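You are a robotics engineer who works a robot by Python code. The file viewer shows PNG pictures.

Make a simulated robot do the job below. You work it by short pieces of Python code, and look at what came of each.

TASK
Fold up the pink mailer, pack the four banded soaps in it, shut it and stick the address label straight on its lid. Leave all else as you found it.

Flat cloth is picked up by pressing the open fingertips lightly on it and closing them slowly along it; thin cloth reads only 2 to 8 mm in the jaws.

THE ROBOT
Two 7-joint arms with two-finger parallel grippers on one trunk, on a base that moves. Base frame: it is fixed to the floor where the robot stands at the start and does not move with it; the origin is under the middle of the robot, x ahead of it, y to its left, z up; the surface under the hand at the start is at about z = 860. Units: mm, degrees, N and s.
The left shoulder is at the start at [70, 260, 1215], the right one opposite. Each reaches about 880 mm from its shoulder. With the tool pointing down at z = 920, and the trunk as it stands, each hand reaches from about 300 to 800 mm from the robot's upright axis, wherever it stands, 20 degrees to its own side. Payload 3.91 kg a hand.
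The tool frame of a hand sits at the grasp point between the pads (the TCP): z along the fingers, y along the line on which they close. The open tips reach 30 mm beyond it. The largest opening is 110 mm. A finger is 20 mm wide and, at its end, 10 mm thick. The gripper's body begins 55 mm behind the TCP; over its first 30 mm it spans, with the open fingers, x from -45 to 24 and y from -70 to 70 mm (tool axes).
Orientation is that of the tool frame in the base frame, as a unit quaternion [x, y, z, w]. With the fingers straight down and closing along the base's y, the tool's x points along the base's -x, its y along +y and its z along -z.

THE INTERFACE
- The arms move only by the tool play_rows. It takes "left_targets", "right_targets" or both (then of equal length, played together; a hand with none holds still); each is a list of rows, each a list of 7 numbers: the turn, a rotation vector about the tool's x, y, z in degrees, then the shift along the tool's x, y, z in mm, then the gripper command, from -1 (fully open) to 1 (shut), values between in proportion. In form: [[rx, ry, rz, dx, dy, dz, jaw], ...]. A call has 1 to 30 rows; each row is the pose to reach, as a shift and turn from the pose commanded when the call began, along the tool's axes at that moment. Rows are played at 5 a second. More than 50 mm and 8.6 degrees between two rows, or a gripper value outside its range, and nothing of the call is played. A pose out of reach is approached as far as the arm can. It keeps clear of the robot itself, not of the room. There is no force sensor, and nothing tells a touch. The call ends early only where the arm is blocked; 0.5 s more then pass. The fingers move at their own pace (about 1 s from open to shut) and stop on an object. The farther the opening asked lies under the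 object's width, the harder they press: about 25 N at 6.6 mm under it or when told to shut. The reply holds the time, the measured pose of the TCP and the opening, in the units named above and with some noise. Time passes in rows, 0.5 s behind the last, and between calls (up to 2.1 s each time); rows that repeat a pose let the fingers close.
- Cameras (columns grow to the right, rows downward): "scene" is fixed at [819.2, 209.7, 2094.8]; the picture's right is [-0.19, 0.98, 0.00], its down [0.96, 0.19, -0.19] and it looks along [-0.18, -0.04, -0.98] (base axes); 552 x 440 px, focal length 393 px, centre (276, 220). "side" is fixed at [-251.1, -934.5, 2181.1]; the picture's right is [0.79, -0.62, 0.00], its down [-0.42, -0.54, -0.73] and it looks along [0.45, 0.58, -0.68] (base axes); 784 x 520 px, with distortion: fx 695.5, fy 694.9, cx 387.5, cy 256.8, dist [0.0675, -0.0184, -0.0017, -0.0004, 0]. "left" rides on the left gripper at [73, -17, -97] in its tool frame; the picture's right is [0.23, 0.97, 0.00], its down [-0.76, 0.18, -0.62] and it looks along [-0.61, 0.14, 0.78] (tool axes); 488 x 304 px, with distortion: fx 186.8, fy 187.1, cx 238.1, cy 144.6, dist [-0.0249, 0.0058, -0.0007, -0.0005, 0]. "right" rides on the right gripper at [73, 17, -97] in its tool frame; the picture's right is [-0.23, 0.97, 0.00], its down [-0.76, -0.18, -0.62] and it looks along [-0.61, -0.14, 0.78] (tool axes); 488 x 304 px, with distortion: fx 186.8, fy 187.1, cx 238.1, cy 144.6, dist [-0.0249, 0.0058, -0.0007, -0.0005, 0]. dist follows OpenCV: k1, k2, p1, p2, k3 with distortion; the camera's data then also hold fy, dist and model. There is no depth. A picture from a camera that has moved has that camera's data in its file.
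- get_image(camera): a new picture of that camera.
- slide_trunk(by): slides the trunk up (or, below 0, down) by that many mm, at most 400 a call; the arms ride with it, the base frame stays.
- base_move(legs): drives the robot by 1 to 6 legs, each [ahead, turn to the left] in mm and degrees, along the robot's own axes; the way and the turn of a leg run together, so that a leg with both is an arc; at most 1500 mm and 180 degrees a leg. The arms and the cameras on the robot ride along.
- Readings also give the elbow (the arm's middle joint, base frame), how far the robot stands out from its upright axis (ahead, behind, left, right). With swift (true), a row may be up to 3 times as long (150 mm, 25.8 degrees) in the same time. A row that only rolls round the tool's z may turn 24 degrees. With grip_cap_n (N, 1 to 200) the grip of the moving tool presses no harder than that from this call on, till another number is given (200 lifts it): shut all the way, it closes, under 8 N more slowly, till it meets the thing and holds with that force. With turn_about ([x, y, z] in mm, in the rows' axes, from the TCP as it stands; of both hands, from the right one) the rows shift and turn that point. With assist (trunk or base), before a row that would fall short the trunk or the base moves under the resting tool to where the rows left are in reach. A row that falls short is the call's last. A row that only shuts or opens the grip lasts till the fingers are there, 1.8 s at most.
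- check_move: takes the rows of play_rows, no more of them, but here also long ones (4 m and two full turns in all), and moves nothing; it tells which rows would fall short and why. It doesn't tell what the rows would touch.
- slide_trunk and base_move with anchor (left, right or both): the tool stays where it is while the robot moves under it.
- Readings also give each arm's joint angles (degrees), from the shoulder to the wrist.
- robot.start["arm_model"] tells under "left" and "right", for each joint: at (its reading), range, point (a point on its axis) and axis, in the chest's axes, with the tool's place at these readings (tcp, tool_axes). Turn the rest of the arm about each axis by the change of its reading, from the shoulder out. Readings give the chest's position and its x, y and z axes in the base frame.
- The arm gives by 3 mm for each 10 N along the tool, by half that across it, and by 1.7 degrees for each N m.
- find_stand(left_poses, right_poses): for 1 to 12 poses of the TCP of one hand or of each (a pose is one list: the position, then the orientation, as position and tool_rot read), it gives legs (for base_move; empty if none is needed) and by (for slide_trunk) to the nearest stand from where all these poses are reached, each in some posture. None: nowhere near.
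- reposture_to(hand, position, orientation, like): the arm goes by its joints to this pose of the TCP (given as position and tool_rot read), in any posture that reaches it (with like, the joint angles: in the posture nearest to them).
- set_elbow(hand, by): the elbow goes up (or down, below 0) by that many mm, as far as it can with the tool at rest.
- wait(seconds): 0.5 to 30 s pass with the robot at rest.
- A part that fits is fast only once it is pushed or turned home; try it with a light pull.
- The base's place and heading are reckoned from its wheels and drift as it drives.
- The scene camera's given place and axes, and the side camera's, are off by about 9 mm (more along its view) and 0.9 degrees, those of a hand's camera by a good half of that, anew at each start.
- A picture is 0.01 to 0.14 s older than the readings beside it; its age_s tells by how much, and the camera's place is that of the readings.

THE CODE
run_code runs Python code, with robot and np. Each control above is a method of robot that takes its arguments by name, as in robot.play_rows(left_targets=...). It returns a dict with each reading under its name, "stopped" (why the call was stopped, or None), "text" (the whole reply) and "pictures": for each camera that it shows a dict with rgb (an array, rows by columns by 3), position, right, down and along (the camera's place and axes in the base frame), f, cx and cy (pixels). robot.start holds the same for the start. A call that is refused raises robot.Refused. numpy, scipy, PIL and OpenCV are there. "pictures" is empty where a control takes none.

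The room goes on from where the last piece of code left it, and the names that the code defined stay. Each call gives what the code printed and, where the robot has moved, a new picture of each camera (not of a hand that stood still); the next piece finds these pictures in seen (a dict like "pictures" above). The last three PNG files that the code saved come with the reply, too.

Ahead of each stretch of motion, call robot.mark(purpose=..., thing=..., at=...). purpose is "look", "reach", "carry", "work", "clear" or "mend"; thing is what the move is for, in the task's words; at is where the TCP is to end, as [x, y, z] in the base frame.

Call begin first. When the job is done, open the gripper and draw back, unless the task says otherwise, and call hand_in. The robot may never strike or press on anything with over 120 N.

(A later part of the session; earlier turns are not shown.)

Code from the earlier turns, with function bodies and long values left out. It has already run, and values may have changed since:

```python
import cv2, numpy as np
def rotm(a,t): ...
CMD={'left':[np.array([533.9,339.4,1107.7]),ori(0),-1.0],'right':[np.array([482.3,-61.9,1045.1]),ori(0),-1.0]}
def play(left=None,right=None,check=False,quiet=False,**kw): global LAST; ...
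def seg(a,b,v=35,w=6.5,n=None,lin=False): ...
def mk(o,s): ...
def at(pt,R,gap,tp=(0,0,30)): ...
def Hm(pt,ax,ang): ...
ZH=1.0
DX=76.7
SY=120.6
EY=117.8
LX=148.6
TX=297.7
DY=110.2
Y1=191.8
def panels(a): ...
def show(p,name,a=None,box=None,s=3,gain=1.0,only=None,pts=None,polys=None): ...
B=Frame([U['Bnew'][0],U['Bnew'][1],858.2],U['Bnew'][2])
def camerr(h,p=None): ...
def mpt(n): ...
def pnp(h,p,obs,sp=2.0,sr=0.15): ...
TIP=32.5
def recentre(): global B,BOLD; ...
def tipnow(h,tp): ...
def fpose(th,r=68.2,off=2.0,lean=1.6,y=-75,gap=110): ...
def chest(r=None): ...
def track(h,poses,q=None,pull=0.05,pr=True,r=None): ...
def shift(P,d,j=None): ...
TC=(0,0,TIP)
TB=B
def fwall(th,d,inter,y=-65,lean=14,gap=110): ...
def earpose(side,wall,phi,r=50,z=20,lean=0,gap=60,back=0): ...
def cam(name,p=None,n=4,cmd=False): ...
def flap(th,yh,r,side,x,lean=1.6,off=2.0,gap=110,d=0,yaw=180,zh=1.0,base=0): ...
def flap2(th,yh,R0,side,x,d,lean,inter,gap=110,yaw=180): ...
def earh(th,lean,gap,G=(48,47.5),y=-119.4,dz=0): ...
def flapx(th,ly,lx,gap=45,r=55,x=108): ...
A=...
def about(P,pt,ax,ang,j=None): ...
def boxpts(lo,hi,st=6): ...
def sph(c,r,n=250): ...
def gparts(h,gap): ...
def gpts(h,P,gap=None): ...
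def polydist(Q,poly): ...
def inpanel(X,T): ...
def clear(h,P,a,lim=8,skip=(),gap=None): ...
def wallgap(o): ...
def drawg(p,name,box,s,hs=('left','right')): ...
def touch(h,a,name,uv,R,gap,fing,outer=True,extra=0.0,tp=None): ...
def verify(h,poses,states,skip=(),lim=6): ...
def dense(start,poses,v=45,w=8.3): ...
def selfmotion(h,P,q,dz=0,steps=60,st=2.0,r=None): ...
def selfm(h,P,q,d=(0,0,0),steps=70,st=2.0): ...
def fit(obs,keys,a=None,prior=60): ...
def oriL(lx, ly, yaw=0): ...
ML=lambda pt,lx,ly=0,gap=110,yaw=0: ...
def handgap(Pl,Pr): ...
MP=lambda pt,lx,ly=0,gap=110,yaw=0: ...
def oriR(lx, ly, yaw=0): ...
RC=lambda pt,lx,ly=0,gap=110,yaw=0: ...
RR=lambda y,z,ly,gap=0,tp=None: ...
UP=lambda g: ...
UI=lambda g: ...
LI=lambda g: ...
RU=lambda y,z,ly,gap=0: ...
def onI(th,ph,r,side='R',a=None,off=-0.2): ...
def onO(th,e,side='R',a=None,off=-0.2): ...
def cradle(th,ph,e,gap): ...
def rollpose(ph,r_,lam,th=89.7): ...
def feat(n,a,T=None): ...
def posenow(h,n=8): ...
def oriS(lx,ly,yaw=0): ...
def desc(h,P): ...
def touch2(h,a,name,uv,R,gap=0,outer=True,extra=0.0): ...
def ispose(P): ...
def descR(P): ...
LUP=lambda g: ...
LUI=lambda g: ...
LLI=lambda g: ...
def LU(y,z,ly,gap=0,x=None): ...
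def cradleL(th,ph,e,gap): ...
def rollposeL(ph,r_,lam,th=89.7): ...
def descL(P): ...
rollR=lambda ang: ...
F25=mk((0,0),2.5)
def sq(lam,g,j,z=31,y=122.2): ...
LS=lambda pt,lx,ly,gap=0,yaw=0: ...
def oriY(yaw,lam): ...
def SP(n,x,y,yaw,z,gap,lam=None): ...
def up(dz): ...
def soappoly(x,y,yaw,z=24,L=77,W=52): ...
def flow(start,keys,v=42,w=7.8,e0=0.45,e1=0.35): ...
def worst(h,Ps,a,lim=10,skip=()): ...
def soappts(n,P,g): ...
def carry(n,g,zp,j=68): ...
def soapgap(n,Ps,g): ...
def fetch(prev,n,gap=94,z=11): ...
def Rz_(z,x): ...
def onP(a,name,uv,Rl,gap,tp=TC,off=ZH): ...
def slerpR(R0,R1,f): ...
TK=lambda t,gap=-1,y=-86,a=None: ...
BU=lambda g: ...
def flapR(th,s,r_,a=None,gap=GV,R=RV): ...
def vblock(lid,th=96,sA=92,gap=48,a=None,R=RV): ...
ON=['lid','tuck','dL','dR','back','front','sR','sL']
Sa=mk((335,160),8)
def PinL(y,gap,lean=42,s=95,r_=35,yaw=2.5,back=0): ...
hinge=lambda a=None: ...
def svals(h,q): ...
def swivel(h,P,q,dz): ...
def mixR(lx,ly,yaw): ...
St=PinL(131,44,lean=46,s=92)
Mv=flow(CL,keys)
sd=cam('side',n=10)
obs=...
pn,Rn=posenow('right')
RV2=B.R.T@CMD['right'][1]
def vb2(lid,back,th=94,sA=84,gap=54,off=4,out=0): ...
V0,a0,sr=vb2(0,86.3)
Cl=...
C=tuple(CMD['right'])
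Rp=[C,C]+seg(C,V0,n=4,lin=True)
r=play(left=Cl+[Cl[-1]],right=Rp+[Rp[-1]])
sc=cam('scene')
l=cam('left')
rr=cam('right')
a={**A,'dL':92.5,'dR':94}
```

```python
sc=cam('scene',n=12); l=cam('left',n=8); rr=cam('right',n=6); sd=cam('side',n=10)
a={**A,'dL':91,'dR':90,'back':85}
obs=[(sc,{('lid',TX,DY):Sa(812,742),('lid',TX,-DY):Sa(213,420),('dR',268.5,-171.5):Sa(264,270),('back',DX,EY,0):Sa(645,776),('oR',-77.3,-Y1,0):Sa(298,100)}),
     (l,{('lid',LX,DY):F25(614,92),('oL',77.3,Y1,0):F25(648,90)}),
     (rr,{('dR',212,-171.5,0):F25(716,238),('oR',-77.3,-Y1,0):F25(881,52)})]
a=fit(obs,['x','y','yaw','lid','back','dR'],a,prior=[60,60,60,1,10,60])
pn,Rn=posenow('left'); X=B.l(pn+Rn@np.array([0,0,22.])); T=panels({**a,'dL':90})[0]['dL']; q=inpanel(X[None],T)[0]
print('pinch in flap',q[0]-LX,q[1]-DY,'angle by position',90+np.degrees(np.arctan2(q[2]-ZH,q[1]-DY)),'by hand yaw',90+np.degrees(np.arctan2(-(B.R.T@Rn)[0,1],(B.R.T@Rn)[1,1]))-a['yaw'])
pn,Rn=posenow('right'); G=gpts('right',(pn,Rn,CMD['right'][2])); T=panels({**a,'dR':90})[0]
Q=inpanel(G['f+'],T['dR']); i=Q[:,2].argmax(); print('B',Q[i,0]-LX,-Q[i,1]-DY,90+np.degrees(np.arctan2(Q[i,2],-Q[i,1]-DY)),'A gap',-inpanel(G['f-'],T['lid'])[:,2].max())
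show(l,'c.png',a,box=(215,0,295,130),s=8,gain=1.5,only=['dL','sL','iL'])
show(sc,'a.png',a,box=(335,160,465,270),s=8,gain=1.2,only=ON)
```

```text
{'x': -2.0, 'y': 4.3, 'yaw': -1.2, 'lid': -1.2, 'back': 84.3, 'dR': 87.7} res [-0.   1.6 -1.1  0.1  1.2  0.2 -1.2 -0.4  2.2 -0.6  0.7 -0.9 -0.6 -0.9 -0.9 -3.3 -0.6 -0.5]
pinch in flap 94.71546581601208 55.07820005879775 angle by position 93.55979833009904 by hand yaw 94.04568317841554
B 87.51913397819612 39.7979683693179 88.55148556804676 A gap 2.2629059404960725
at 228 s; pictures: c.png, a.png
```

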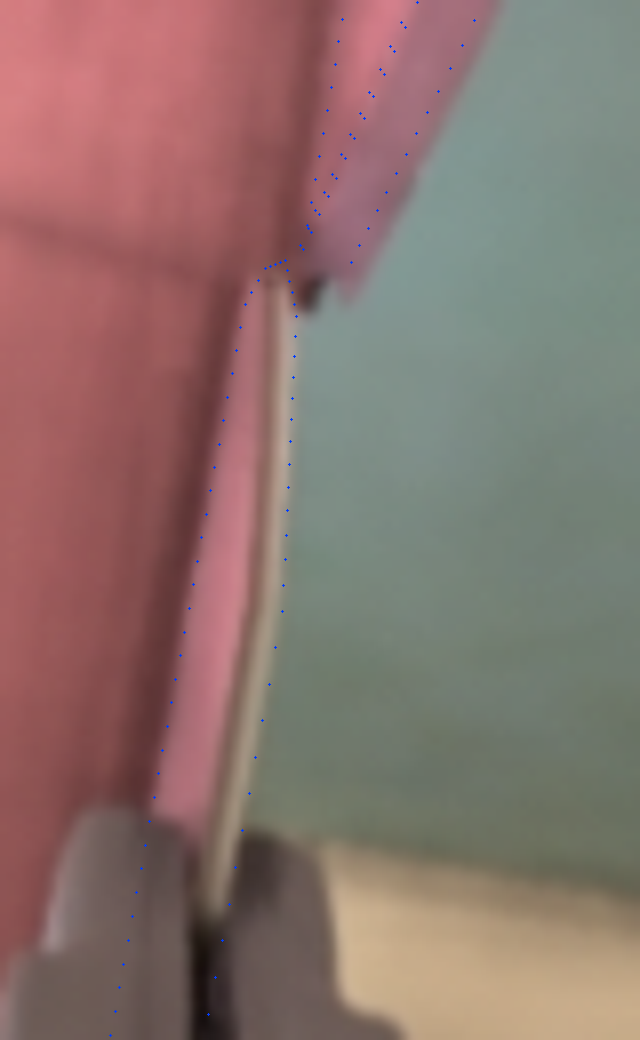

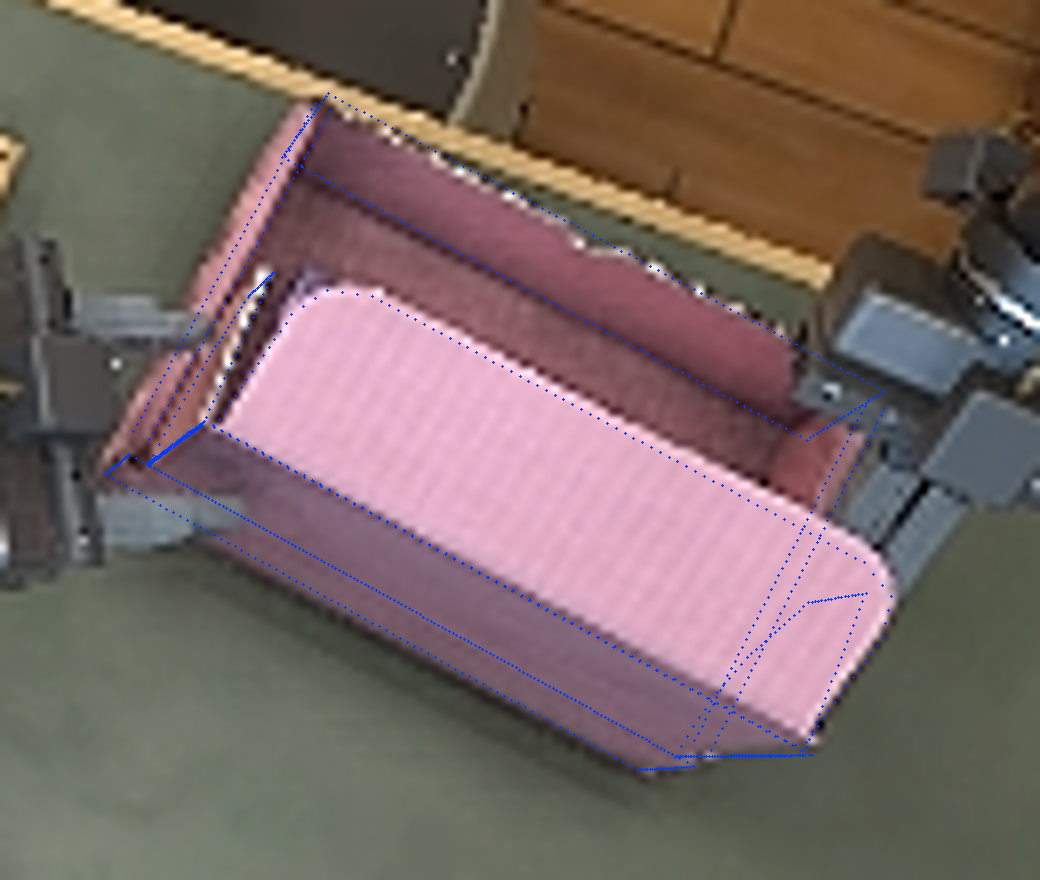

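```python
A.update(x=-1.5,y=3.8,yaw=-0.9,back=84.3,lid=-1.2,dL=93,dR=88.5); recentre(); RV2=B.R.T@CMD['right'][1]
CL=tuple(CMD['left']); T0=panels(A)[0]['lid']
def ride(P,a,T0=T0,name='lid'):
    M=panels(a)[0][name]@np.linalg.inv(T0); Rm=M[:3,:3]
    return (B.w(Rm@B.l(P[0])+M[:3,3]),B.R@Rm@B.R.T@P[1],P[2])
cre=(T0@np.array([LX+92,DY,ZH,1]))[:3]
CL2=about(CL,cre,T0[:3,0],1.5)
St_=[(86,-0.5,0,0,3),(89.6,1,0,0,3),(89.7,7,0,0,4),(89.7,14,0,0,4),(89.7,21,0,0,4),(89.7,27,2,0,4),(89.7,33,4,1,4),(89.7,38,6,4.5,3),(89.7,42,8,8,1.5),(89.7,45,10,9.5,0.5)]
Lw=[];Rw=[]
for bk,ld,sl,out,off in St_:
    a={**A,'back':bk,'lid':ld,'dL':94,'dR':96}
    P=ride(CL2,a); c=B.l(P[0]+P[1]@np.array((0,0,20.))); P=about(P,c,(0,1,0),sl); Lw.append(P)
    Q,_,sr=vb2(ld,bk,th=96,off=off,out=out); Rw.append(Q)
    print(ld,desc('left',P)[:56],[s for s in clear('left',P,a,lim=25) if 'dL' not in s],desc('right',Q)[:28],sr,clear('right',Q,{**a,'dR':96 if out<2 else 89},lim=10))
o=track('left',Lw); print(wallgap(o)); o=track('right',Rw)
c=play(left=Lw,right=Rw,check=True)
```

```text
-0.5 tipc [ 42.8 104.4 165.4] z-axis [ 0.75  0.06 -0.66] y-ax [] tipc [ 75.5 -96.6 155.5] z-a (88, 42) ['f+/dR:0', 'f-/lid:3']
1 tipc [ 30.2 104.4 161.8] z-axis [ 0.8   0.06 -0.6 ] y-ax [] tipc [ 62.8 -96.6 157. ] z-a (93, 42) ['f+/dR:0', 'f-/lid:3']
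7 tipc [ 20.9 104.4 156.3] z-axis [ 0.86  0.06 -0.51] y-ax [] tipc [ 53.8 -96.6 157.7] z-a (98, 41) ['f+/dR:0', 'f-/lid:4']
14 tipc [ 11.1 104.4 148.8] z-axis [ 0.92  0.06 -0.4 ] y-ax [] tipc [ 42.3 -96.7 157.1] z-a (104, 40) ['f+/dR:0', 'f-/lid:4']
21 tipc [  2.4 104.4 140.2] z-axis [ 0.96  0.06 -0.28] y-ax [] tipc [ 31.  -96.9 154.9] z-a (110, 39) ['f+/dR:0', 'f-/lid:4']
27 tipc [ -4.3 104.4 131.6] z-axis [ 0.97  0.06 -0.22] y-ax [] tipc [ 22.7 -97.2 152.4] z-a (114, 36) ['f+/dR:0', 'f-/lid:4']
33 tipc [-10.1 104.4 122.3] z-axis [ 0.99  0.06 -0.15] y-ax [] tipc [ 15.2 -98.6 149.3] z-a (118, 32) ['f+/dR:1', 'f-/lid:4']
38 tipc [-14.1 104.4 114.1] z-axis [ 0.99  0.06 -0.1 ] y-ax ['motor/tuck:24'] tipc [   8.3 -102.5  145.6]  (121, 28) ['f+/dR:1', 'f-/lid:3']
42 tipc [-16.8 104.4 107.2] z-axis [ 1.    0.06 -0.06] y-ax ['motor/tuck:21', 'cam/table:21', 'f+/sL:23', 'f+/iL:25'] tipc [   2.6 -106.3  141.7]  (124, 25) ['f+/dR:5', 'f-/lid:2']
45 tipc [-18.4 104.4 101.8] z-axis [ 1.    0.06 -0.04] y-ax ['motor/tuck:18', 'cam/table:13', 'f+/front:23', 'f+/eFL:23', 'f+/oL:21', 'f+/sL:17', 'f+/iL:19', 'f-/front:23', 'f-/sL:20', 'f-/iL:21'] tipc [  -1.5 -108.1  138.5]  (125, 22) ['f+/dR:7', 'f-/lid:1']
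left maxerr 0.0 min margin [98. 46. 31. 34. 24. 59. 72.] end q [  32.   25. -108.   86.   60.   -9.   45.] elbow [-438.  226.  256.] max elbow y 313
[36, 232, 289]
right maxerr 0.0 min margin [106.  80.  46.  30.  62.  96. 126.] end q [ 54.  57. -97. 114. -20.   6.  43.] elbow [ 166. -511.  426.] max elbow y -496
every row is in reach
at 228 s; pictures: scene, side
```

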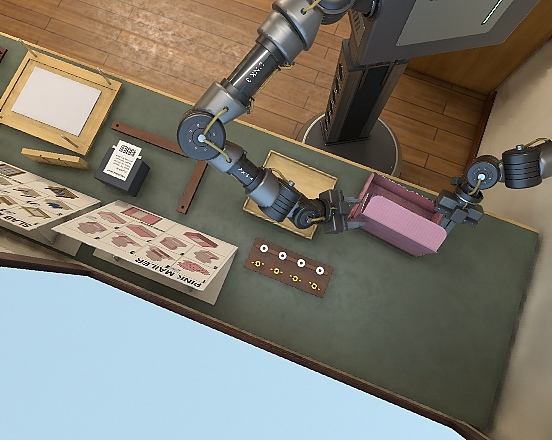

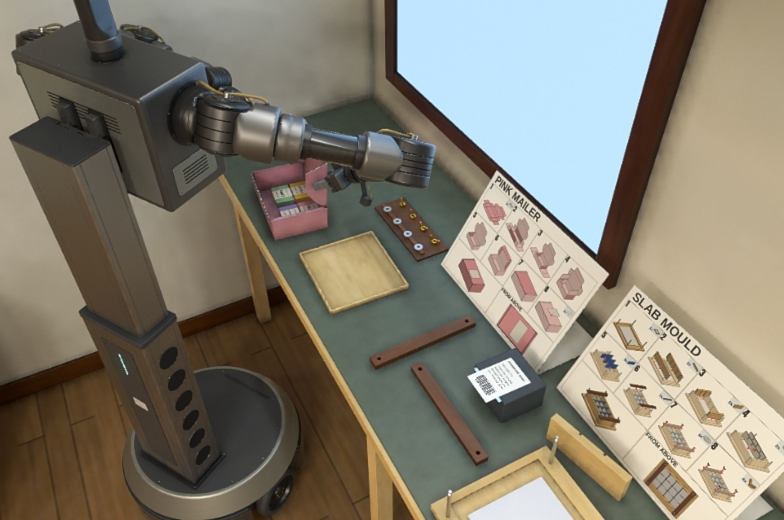

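```python
robot.mark(purpose='work',thing='lid of the pink mailer (turn it down, dust flaps inside)',at=list(map(float,Lw[4][0])))
r=play(left=Lw[:5],right=Rw[:5]); print(np.round(TB.l(r['left_elbow'])))
sc=cam('scene'); l=cam('left'); rr=cam('right'); a={**A,'dL':94,'dR':96,'back':89.7,'lid':21}
show(sc,'a.png',a,box=(335,160,465,270),s=8,gain=1.2,only=ON)
show(rr,'b.png',a,s=2.5,only=ON); show(l,'c.png',a,s=2.5,gain=1.2,only=ON); camerr('right'); camerr('left')
```

```text
t 229.1 stopped None chest z 1421.6
left box [-30.35 102.36 149.9 ] err [-1.64  0.06  0.48] rot [ 0.49 -0.24  0.3 ] gap 2.3 
    q [49.0, 25.9, -119.6, 102.9, 56.1, -35.2, 46.9] elbow [-384.  281.  324.]
right box [  46.75 -118.36  174.6 ] err [0.08 0.   1.07] rot [ 0.06 -0.04  0.29] gap 54.3 
    q [62.1, 56.7, -101.5, 111.0, -20.3, 11.5, 46.1] elbow [ 177. -498.  450.]
[-414.  244.  324.]
right camerr [1.15 0.56 0.66] [ 0.04 -0.05  0.2 ]
left camerr [-0.65 -0.02  0.89] [ 0.39 -0.4   0.19]
at 229 s; pictures: scene, right, left, side, a.png, b.png, c.png
```

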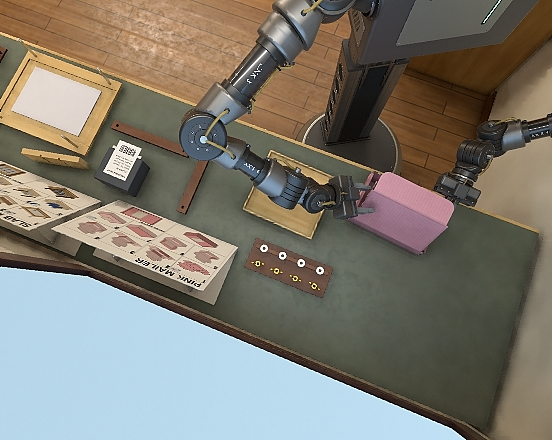

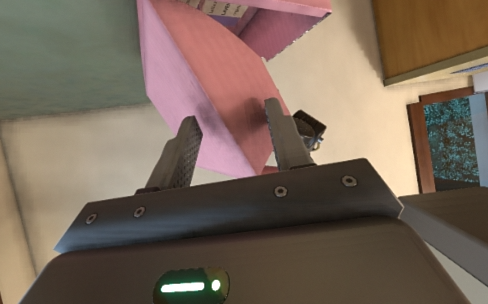

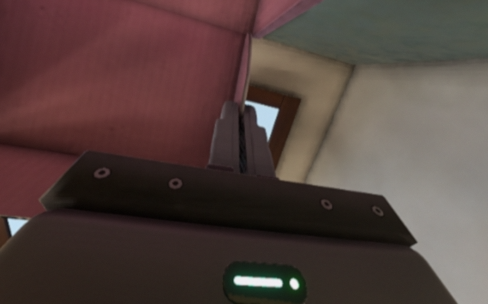

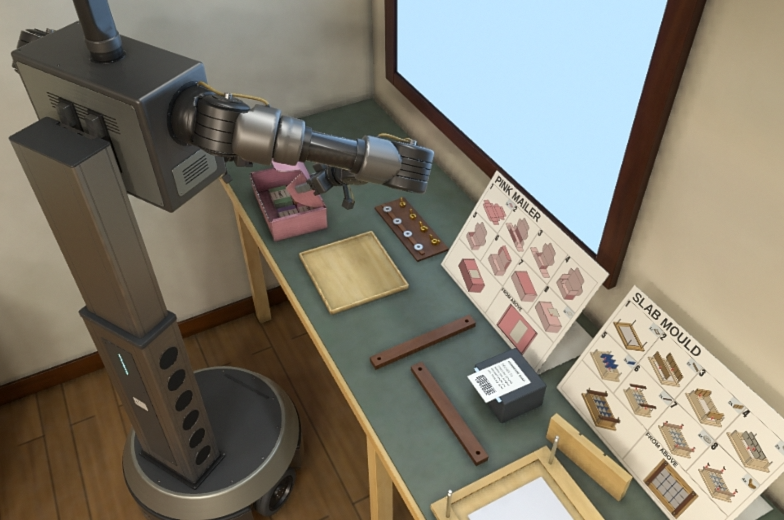

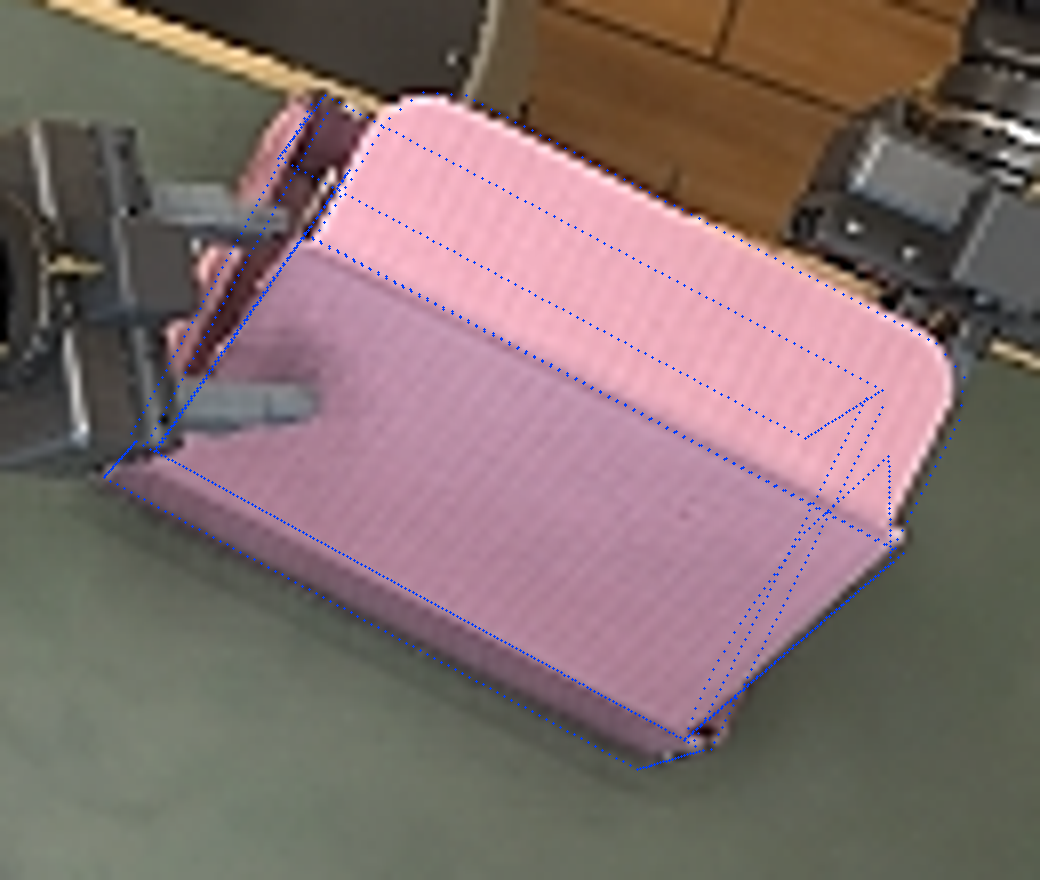

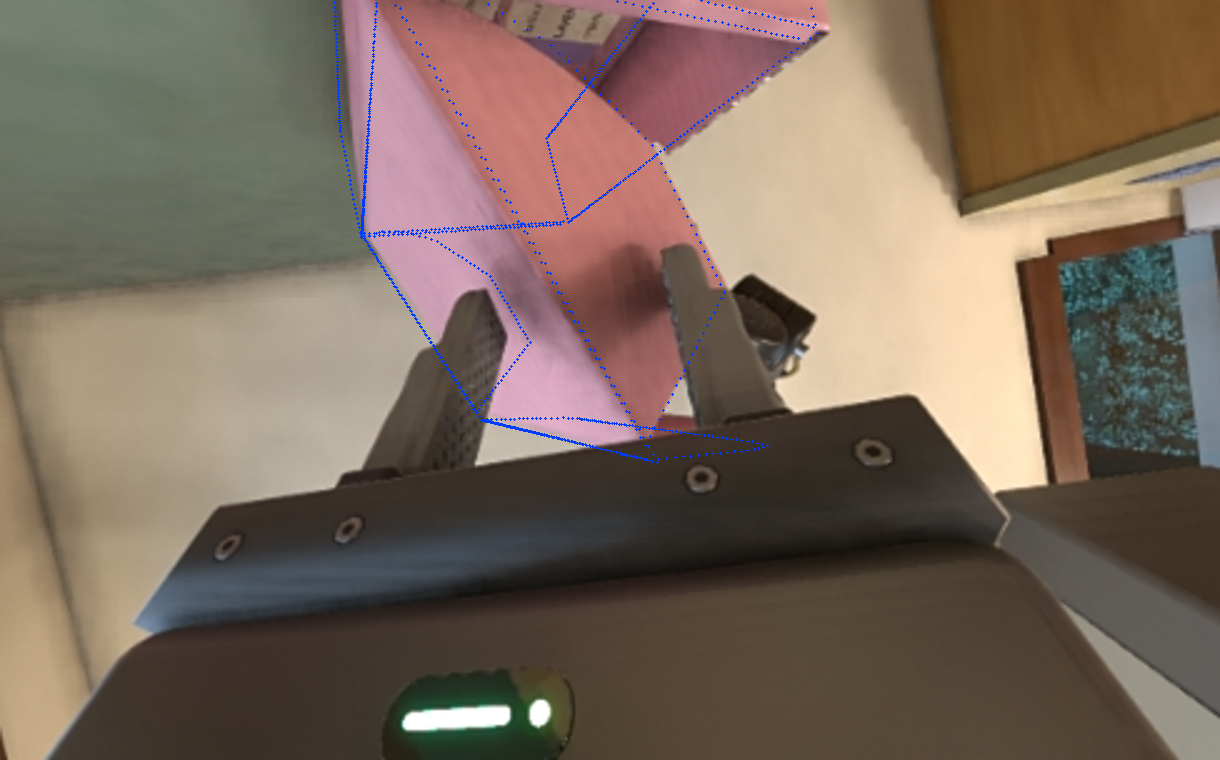

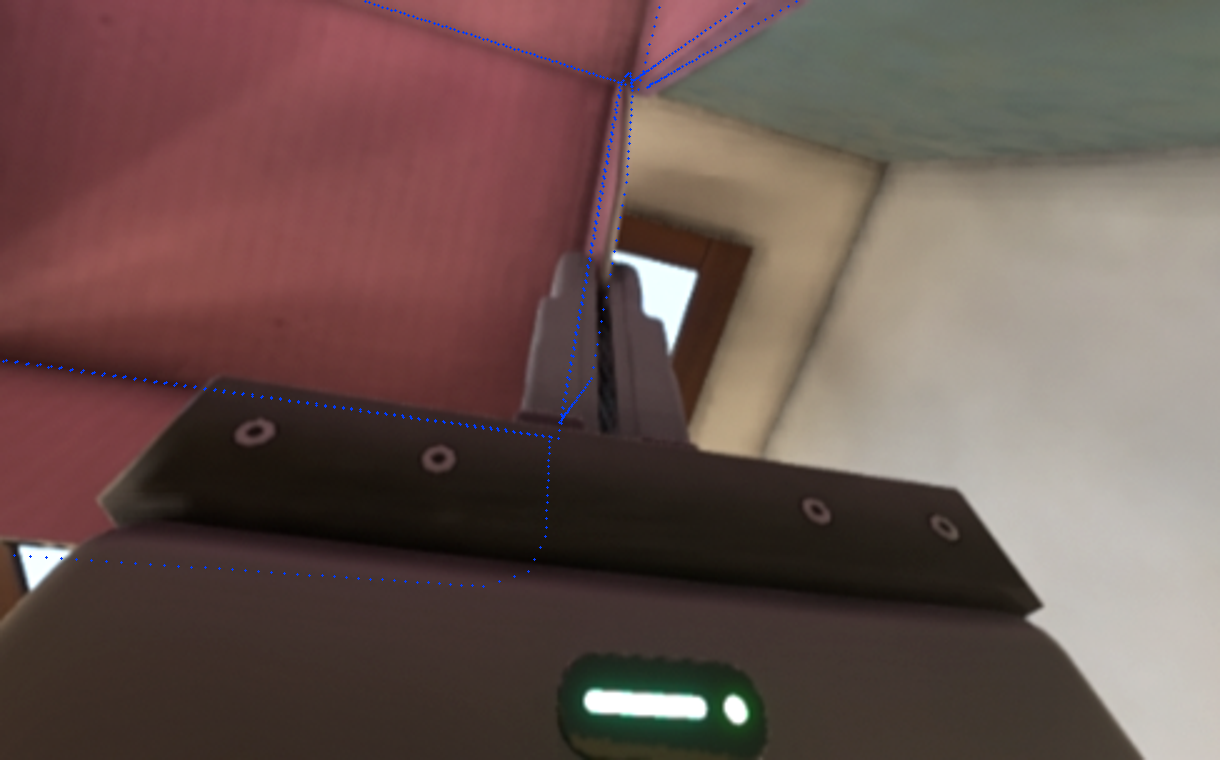

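```python
Lw=[];Rw=[]
for bk,ld,sl,out,off in[(89.7,26,1.5,0,4),(89.7,32,4,0.5,4),(89.7,37,7,4,3),(89.7,41,10,7.5,1.5),(89.7,44,12.5,9.5,0.5)]:
    a={**A,'back':bk,'lid':ld,'dL':94,'dR':96}
    P=ride(CL2,a); c=B.l(P[0]+P[1]@np.array((0,0,20.))); P=about(P,c,(0,1,0),sl); Lw.append(P)
    Q,_,sr=vb2(ld,bk,th=96,off=off,out=out); Rw.append(Q)
print(clear('left',P,a,lim=25))
robot.mark(purpose='work',thing='lid of the pink mailer (turn it down, dust flaps inside)',at=list(map(float,Lw[-1][0])))
r=play(left=Lw,right=Rw); print(np.round(TB.l(r['left_elbow'])))
sc=cam('scene'); l=cam('left'); rr=cam('right'); sd=cam('side'); a={**A,'dL':94,'dR':89,'back':89.7,'lid':44}
show(sd,'a.png',a,box=(220,130,360,250),s=7,gain=1.2,only=ON)
show(rr,'b.png',a,s=2.5,only=ON); show(l,'c.png',a,s=2.5,gain=1.2,only=ON); camerr('right'); camerr('left')
```

```text
['motor/tuck:15', 'cam/table:23', 'f+/dL:0', 'f+/oL:22', 'f+/sL:19', 'f+/iL:20', 'f-/dL:2', 'f-/sL:21', 'f-/iL:22']
t 231.0 stopped None chest z 1421.9
left box [-50.76 103.26 106.2 ] err [-0.54  0.96 -0.15] rot [ 0.08 -0.64  0.08] gap 2.2 
    q [39.5, 23.2, -120.6, 88.0, 66.9, -17.6, 48.7] elbow [-407.  243.  277.]
right box [  14.9  -128.17  158.3 ] err [-0.41  1.35  0.27] rot [-0.02 -0.12 -0.18] gap 53.8 
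    q [57.9, 56.7, -102.1, 114.2, -17.5, 6.8, 43.9] elbow [ 172. -505.  437.]
[-443.  209.  277.]
right camerr [-0.5   0.73  0.98] [ 0.18 -0.   -0.01]
left camerr [-2.    0.73  1.01] [ 0.18 -0.69  0.16]
at 231 s; pictures: scene, right, left, side, a.png, b.png, c.png
```

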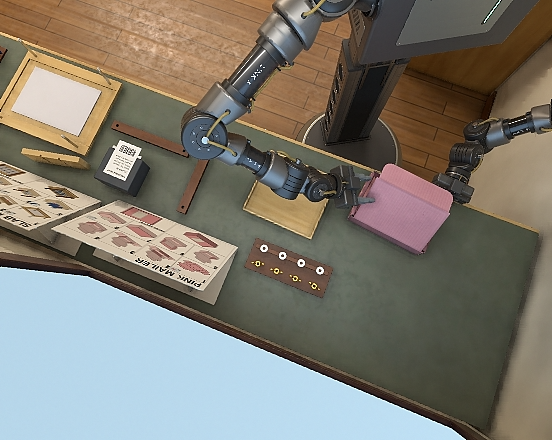

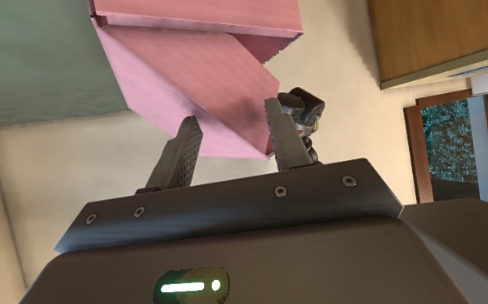

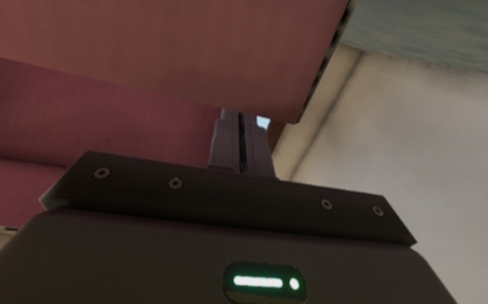

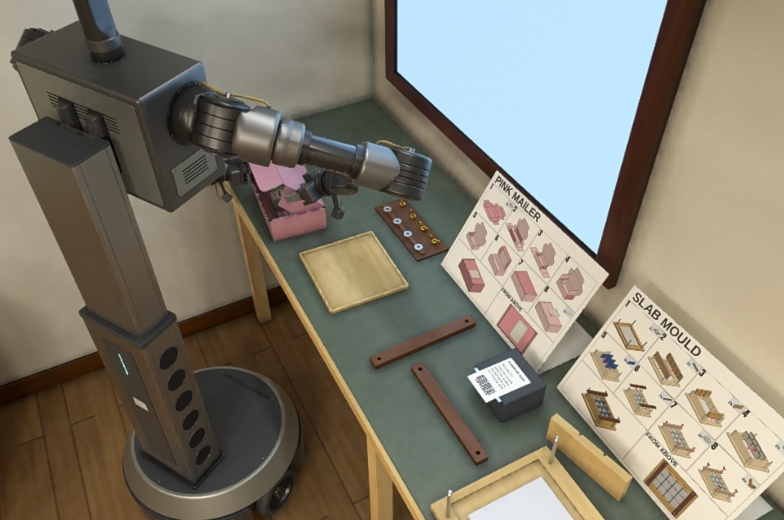

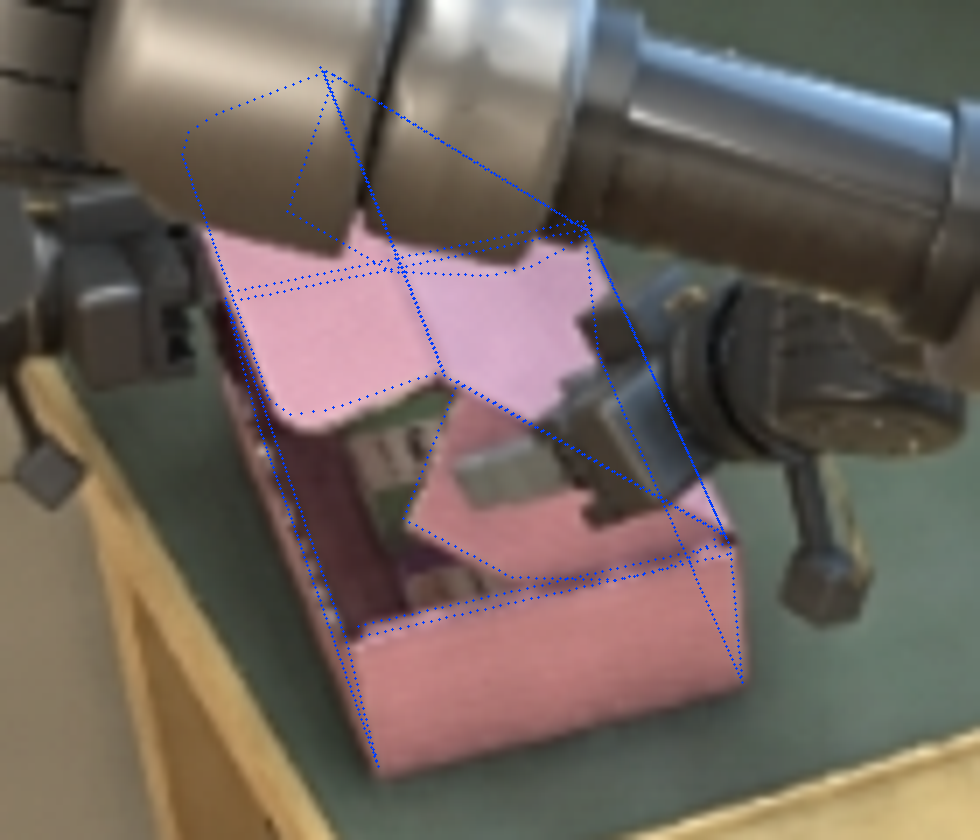

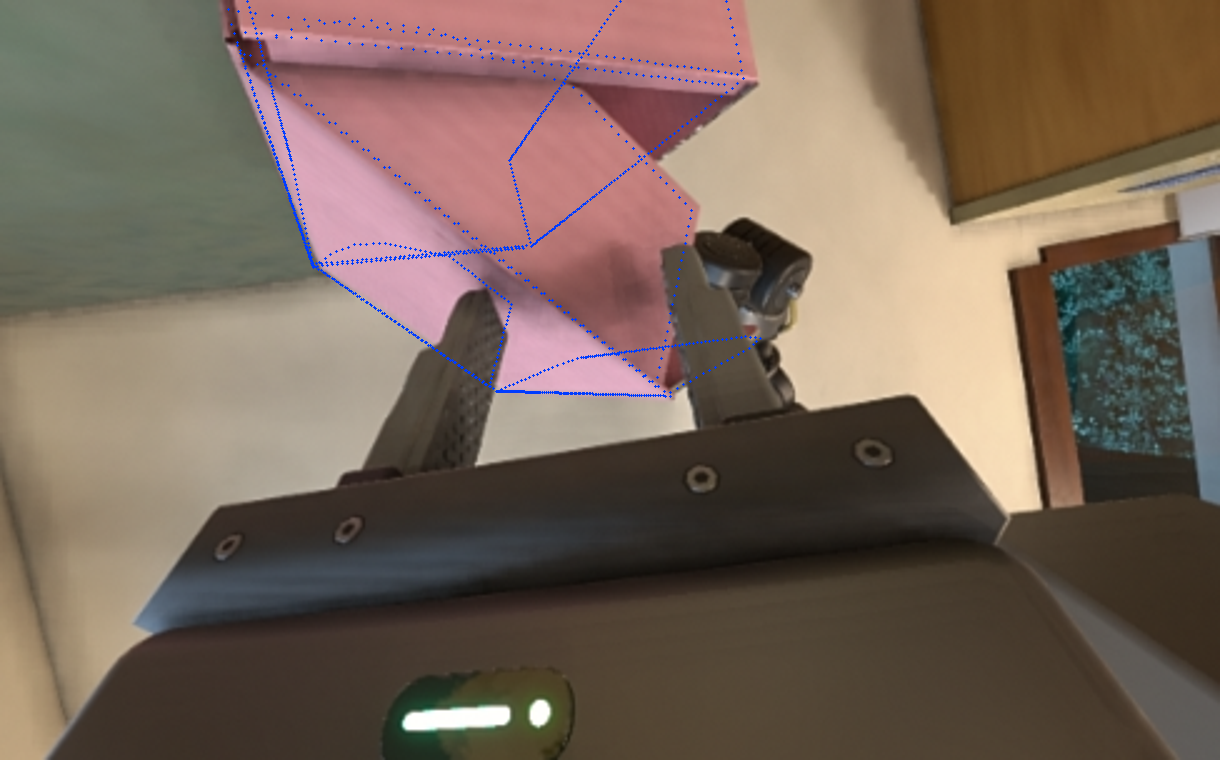

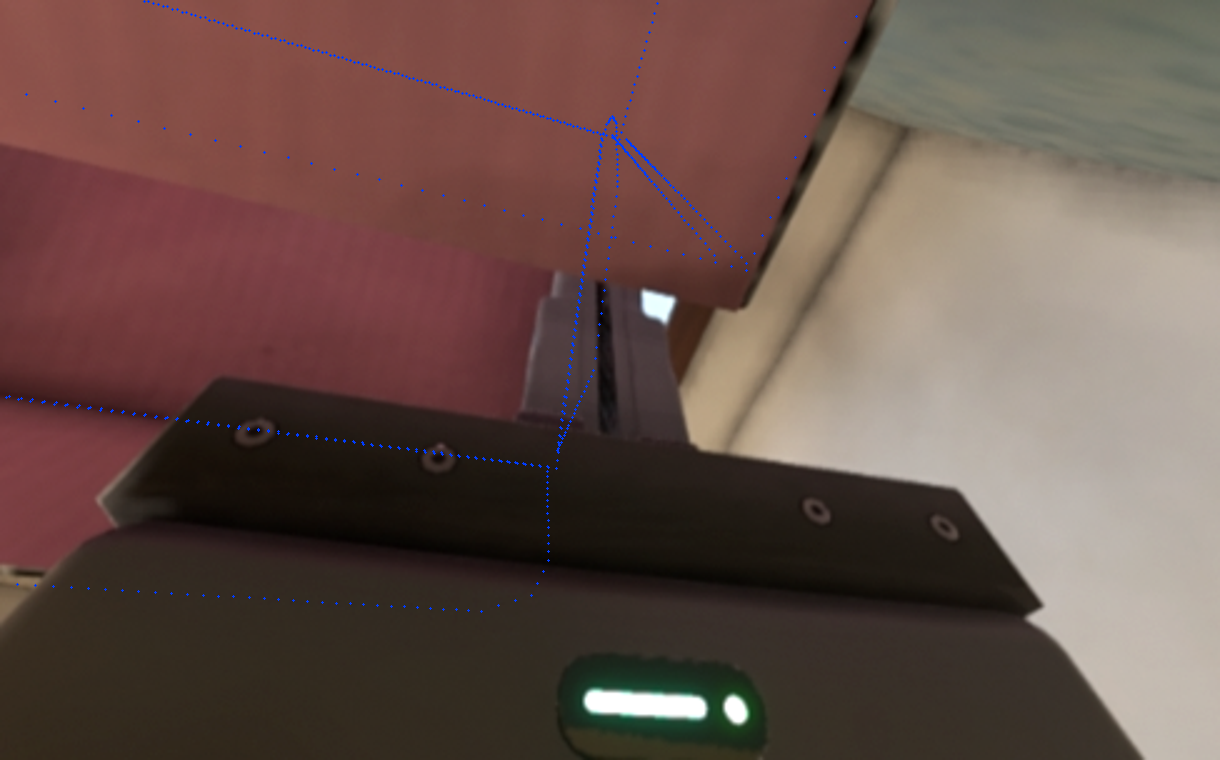

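```python
sc=cam('scene',n=12); l=cam('left',n=6); rr=cam('right',n=6); sd=cam('side',n=10)
show(sc,'a.png',a,box=(335,150,465,270),s=8,gain=1.2,only=['lid','tuck','back'])
Sc_=mk((220,130),7)
obs=[(sd,{('oR',-77.3,-SY,0):Sc_(382,778),('oR',77.3,-SY,0):Sc_(748,682),('dR',268.5,-171.5,0):Sc_(408,524),('tuck',358,-99):Sc_(285,428)}),
     (l,{('front',-147,EY,0):F25(742,308)}),
     (rr,{('dR',268.5,-171.5,0):F25(697,208),('oR',-77.3,-Y1,0):F25(757,80),('lid',TX,DY,0):F25(497,392),('lid',LX,DY,0):F25(313,265)})]
a=fit(obs,['x','y','yaw','lid','front','tuck'],{**a,'front':84})
show(rr,'b.png',a,s=2.5,only=ON); show(l,'c.png',a,s=2.5,gain=1.2,only=ON)
```

```text
{'x': -3.0, 'y': -3.2, 'yaw': 1.8, 'lid': 43.3, 'front': 80.8, 'tuck': 59.1} res [ 0.   0.4  0.1  0.8  0.1 -0.   1.8 -0.9  3.4 -5.2  1.6  0.2 -0.9 -6.   2.5  0.2  3.3 -0.3]
at 231 s; pictures: a.png, b.png, c.png
```

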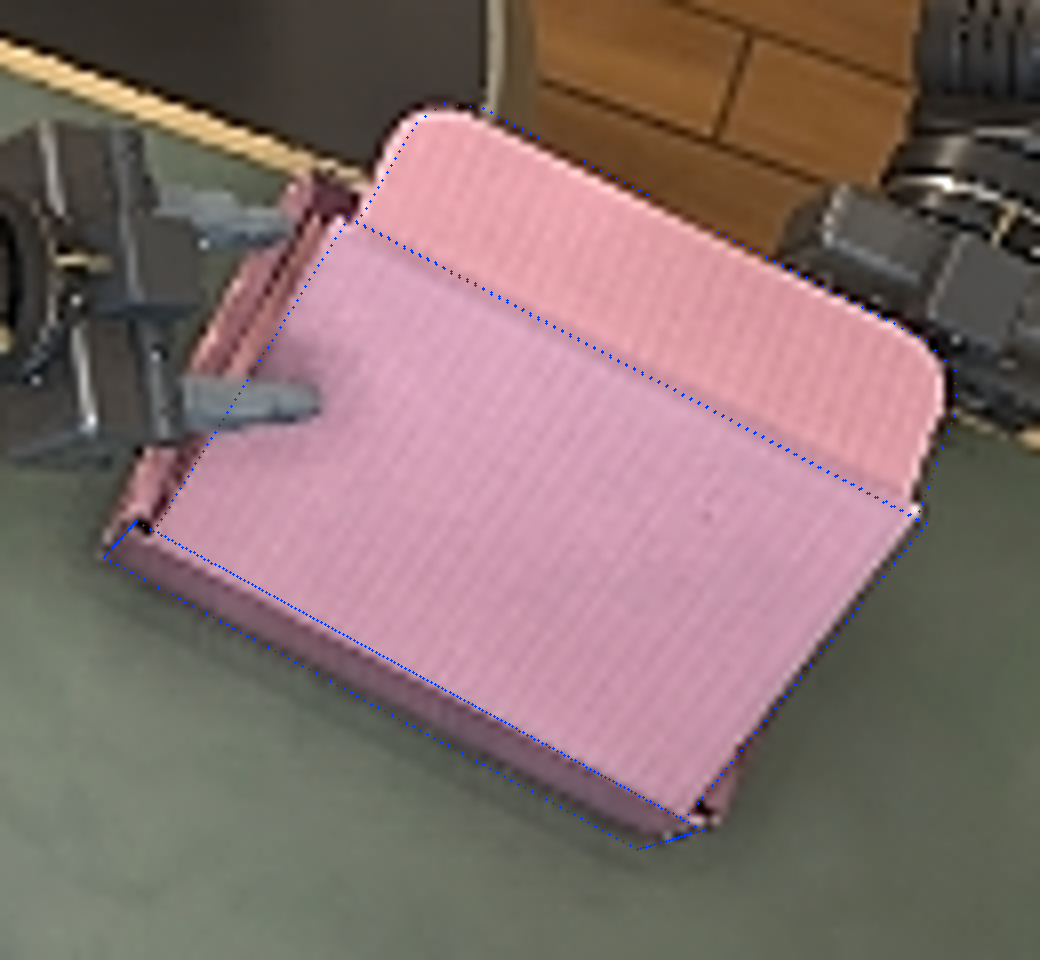

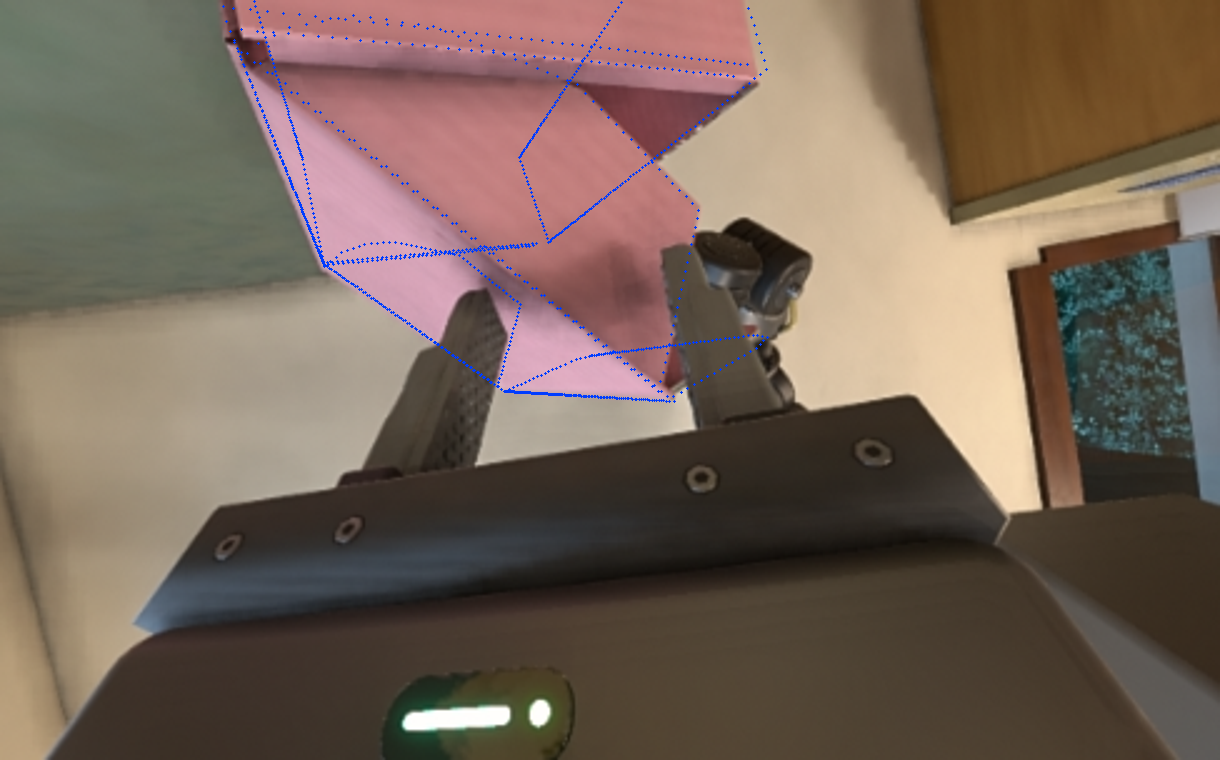

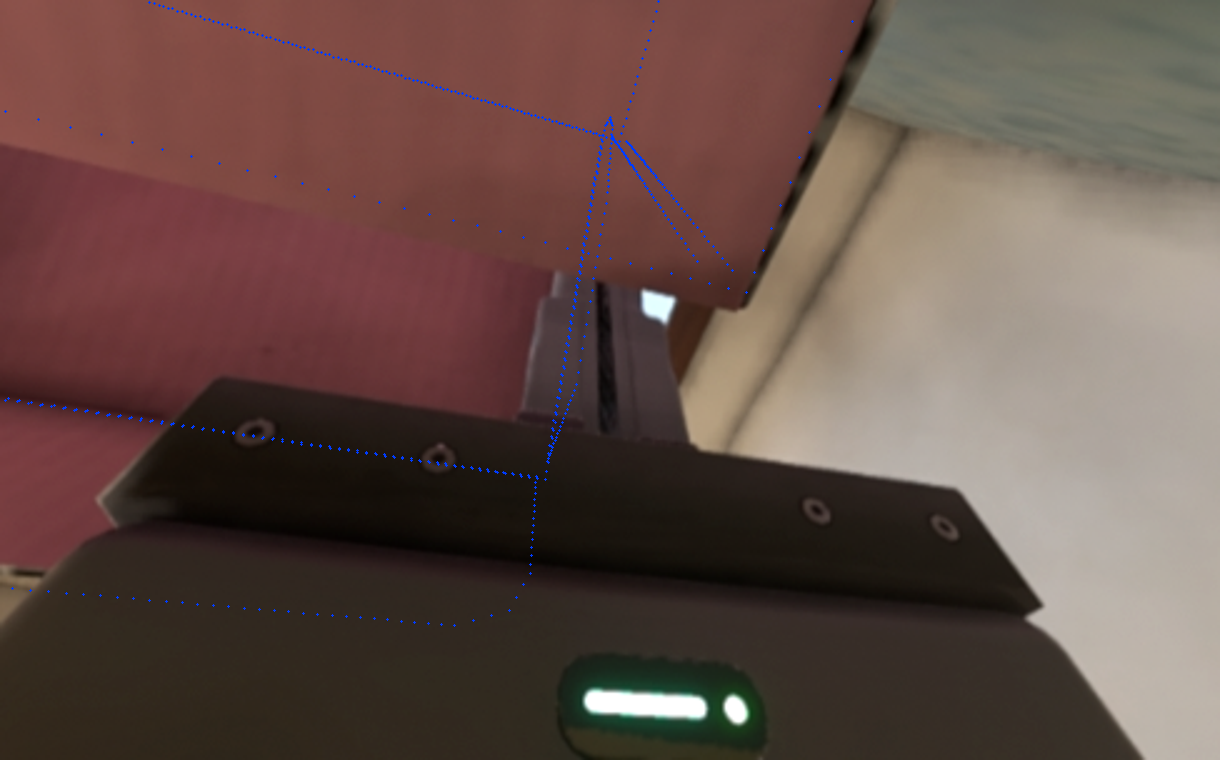

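```python
A.update(x=-2.5,y=-2,yaw=1.0,lid=43.7,back=89.7,front=83,tuck=59,dL=94,dR=89); recentre()
for h in('left','right'): print(h,desc(h,CMD[h]))
def corner(ld,tk,r_=48,psi=0,off=1.0,mu=65,y=-88,a=None,gap=None):
    a={**(a or A),'lid':ld,'tuck':tk}; T=panels(a)[0]
    pB=(T['tuck']@np.array([TX+r_,y,-0.1,1]))[:3]; d=np.array([np.cos(np.radians(psi)),0,np.sin(np.radians(psi))])
    n=T['lid'][:3,2]; p0=(T['lid']@np.array([LX,0,-0.1-off,1]))[:3]; g=((p0-pB)@n)/(d@n)
    R=rotm([0,-1,0],np.radians(psi))@oriY(90,-mu); sA=inpanel((pB+g*d)[None],T['lid'])[0,0]-LX
    return at(pB,R,g if gap is None else gap,(10,(g if gap is None else gap)/2,TIP)),a,g,sA
CF=[]
for tk,r_ in[(59,50),(68,50),(78,49),(88,48),(97,47),(104,46)]:
    P,a,g_,sA=corner(43.7,tk,r_,off=1.5); CF.append(P); print(tk,desc('right',P)[:28],round(g_,1),round(sA),clear('right',P,a,lim=12),clear('left',tuple(CMD['left']),a,lim=14))
C=tuple(CMD['right']); Ra_=B.R.T@C[1]; Rb_=B.R.T@CF[0][1]; tp0=B.l(C[0]+C[1]@np.array(TC))
keys=[at(tp0+(0,-2,14),slerpR(Ra_,Rb_,0.03),54,TC),at(tp0+(-10,0,48),slerpR(Ra_,Rb_,0.35),58,TC),shift((CF[0][0],B.R@slerpR(Ra_,Rb_,0.75),CF[0][2]),(14,-10,22)),shift(CF[0],(2,0,6))]
Mv=flow(C,keys,e1=0.6); print(len(Mv),worst('right',dense(C,Mv,v=8,w=2)[2:],A,14))
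CD=[]
for ld,ps in[(50,5),(57,11),(63,16),(68,20),(72,23)]:
    P,a,g_,sA=corner(ld,103,46-(ld-43.7)*0.2,ps,off=0); CD.append(P); tip=feat(('tuck',363.5,0,0),a)
    print(ld,desc('right',P)[:28],round(g_,1),round(sA),clear('right',P,a,lim=25),np.round(tip,1))
print('front top',feat(('front',-147,0),A))
o=track('right',dense(C,Mv+CF+CD,v=15,w=3))
```

```text
left tipc [-13.6 106.6 103. ] z-axis [ 0.99  0.05 -0.1 ] y-axis [-0.05  1.   -0.05] gap 0
right tipc [   0.3 -106.   139.4] z-axis [-0.47  0.67 -0.57] y-axis [-0.82 -0.58  0.  ] gap 54
59 tipc [-43.5 -83.8 180.6] z-a 61.8 133 ['f+/tuck:0', 'f-/lid:1', 'f-/dR:9'] ['motor/tuck:12', 'f+/dL:0', 'f-/dL:0']
68 tipc [-38.9 -83.8 173.1] z-a 66.8 123 ['f+/tuck:0', 'f-/lid:1', 'f-/dR:9'] ['motor/tuck:10', 'f+/dL:0', 'f-/dL:0']
78 tipc [-33.2 -83.8 165.7] z-a 69.2 113 ['f+/tuck:0', 'f-/lid:1', 'f-/dR:9'] ['f+/dL:0', 'f-/dL:0']
88 tipc [-27.3 -83.8 159.4] z-a 69.5 104 ['f+/tuck:0', 'f-/lid:1', 'f-/dR:9'] ['f+/dL:0', 'f-/dL:0']
97 tipc [-22.2 -83.8 154.8] z-a 68.0 98 ['f+/tuck:0', 'f-/lid:1', 'f-/dR:9'] ['f+/dL:0', 'f-/tuck:12', 'f-/dL:0']
104 tipc [-18.4 -83.8 152.1] z-a 65.4 94 ['f+/tuck:0', 'f-/lid:1', 'f-/dR:9'] ['f+/tuck:14', 'f+/dL:0', 'f-/tuck:8', 'f-/dL:0']
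6 {'f+/lid': 8, 'f+/dR': 6, 'f-/lid': 6, 'f+/tuck': 5}
50 tipc [-27.4 -83.8 141.9] z-a 63.2 96 ['f+/lid:25', 'f+/tuck:0', 'f+/dR:17', 'f-/lid:0', 'f-/dR:8'] [-67.7   0.  111.3]
57 tipc [-34.7 -83.8 129.3] z-a 62.4 96 ['f+/lid:23', 'f+/tuck:0', 'f+/dR:17', 'f-/lid:0', 'f-/dR:8'] [-71.3   0.   93.4]
63 tipc [-39.7 -83.8 118. ] z-a 61.8 96 ['f+/lid:22', 'f+/tuck:0', 'f+/dR:16', 'f-/lid:0', 'f-/dR:8'] [-72.6   0.   77.8]
68 tipc [-42.8 -83.8 108.1] z-a 61.6 95 ['f+/front:17', 'f+/lid:21', 'f+/tuck:0', 'f+/dR:16', 'f+/sR:22', 'f+/iR:23', 'f-/lid:0', 'f-/dR:8'] [-72.5   0.   64.7]
72 tipc [-44.5 -83.8 100. ] z-a 61.6 95 ['f+/front:9', 'f+/lid:20', 'f+/tuck:0', 'f+/eFR:17', 'f+/dR:16', 'f+/oR:17', 'f+/sR:14', 'f+/iR:15', 'f-/lid:0', 'f-/dR:8'] [-71.6   0.   54.3]
front top [-84.77   0.    70.84]
right maxerr 0.0 min margin [ 77.  68.  46.   8.  48.  86. 124.] end q [ 11.  45. -87. 119.  36. -20.  -4.] elbow [  23. -550.  281.] max elbow y -513
at 231 s; pictures: none, as the robot has not moved
```

```python
CF[-1]=corner(43.7,103,46,off=1.0)[0]
c=play(right=Mv+CF,check=True); assert 'every row' in c['text']
robot.mark(purpose='work',thing='tuck flap of the pink mailer (fold it in)',at=list(map(float,CF[-1][0])))
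r=play(right=Mv+CF[1:])
sc=cam('scene'); l=cam('left'); rr=cam('right'); sd=cam('side'); a={**A,'tuck':103}
show(sc,'a.png',a,box=(335,150,465,270),s=8,gain=1.2,only=['lid','tuck','back','front'])
show(rr,'b.png',a,s=2.5,only=ON); show(l,'c.png',a,s=2.5,gain=1.2,only=ON); camerr('right'); camerr('left')
```

```text
every row is in reach
t 234.5 stopped None chest z 1421.8
left box [-45.89 104.79 105.5 ] err [ 0.01 -0.33 -0.85] rot [ 0.29 -0.43  0.3 ] gap 2.3 
    q [39.5, 23.2, -120.7, 88.0, 66.8, -17.9, 48.5] elbow [-397.  249.  279.]
right box [ -19.19 -115.76  166.2 ] err [ 0.09 -2.53 -0.12] rot [ 0.41 -0.06  0.19] gap 65.3 
    q [31.4, 55.1, -98.2, 126.7, 24.7, -21.1, 34.3] elbow [ 106. -544.  355.]
right camerr [-0.57 -2.09 -0.62] [ 0.34 -0.06  0.05]
left camerr [-1.58 -0.83  0.19] [ 0.25 -0.38  0.19]
at 235 s; pictures: scene, right, side, a.png, b.png, c.png
```

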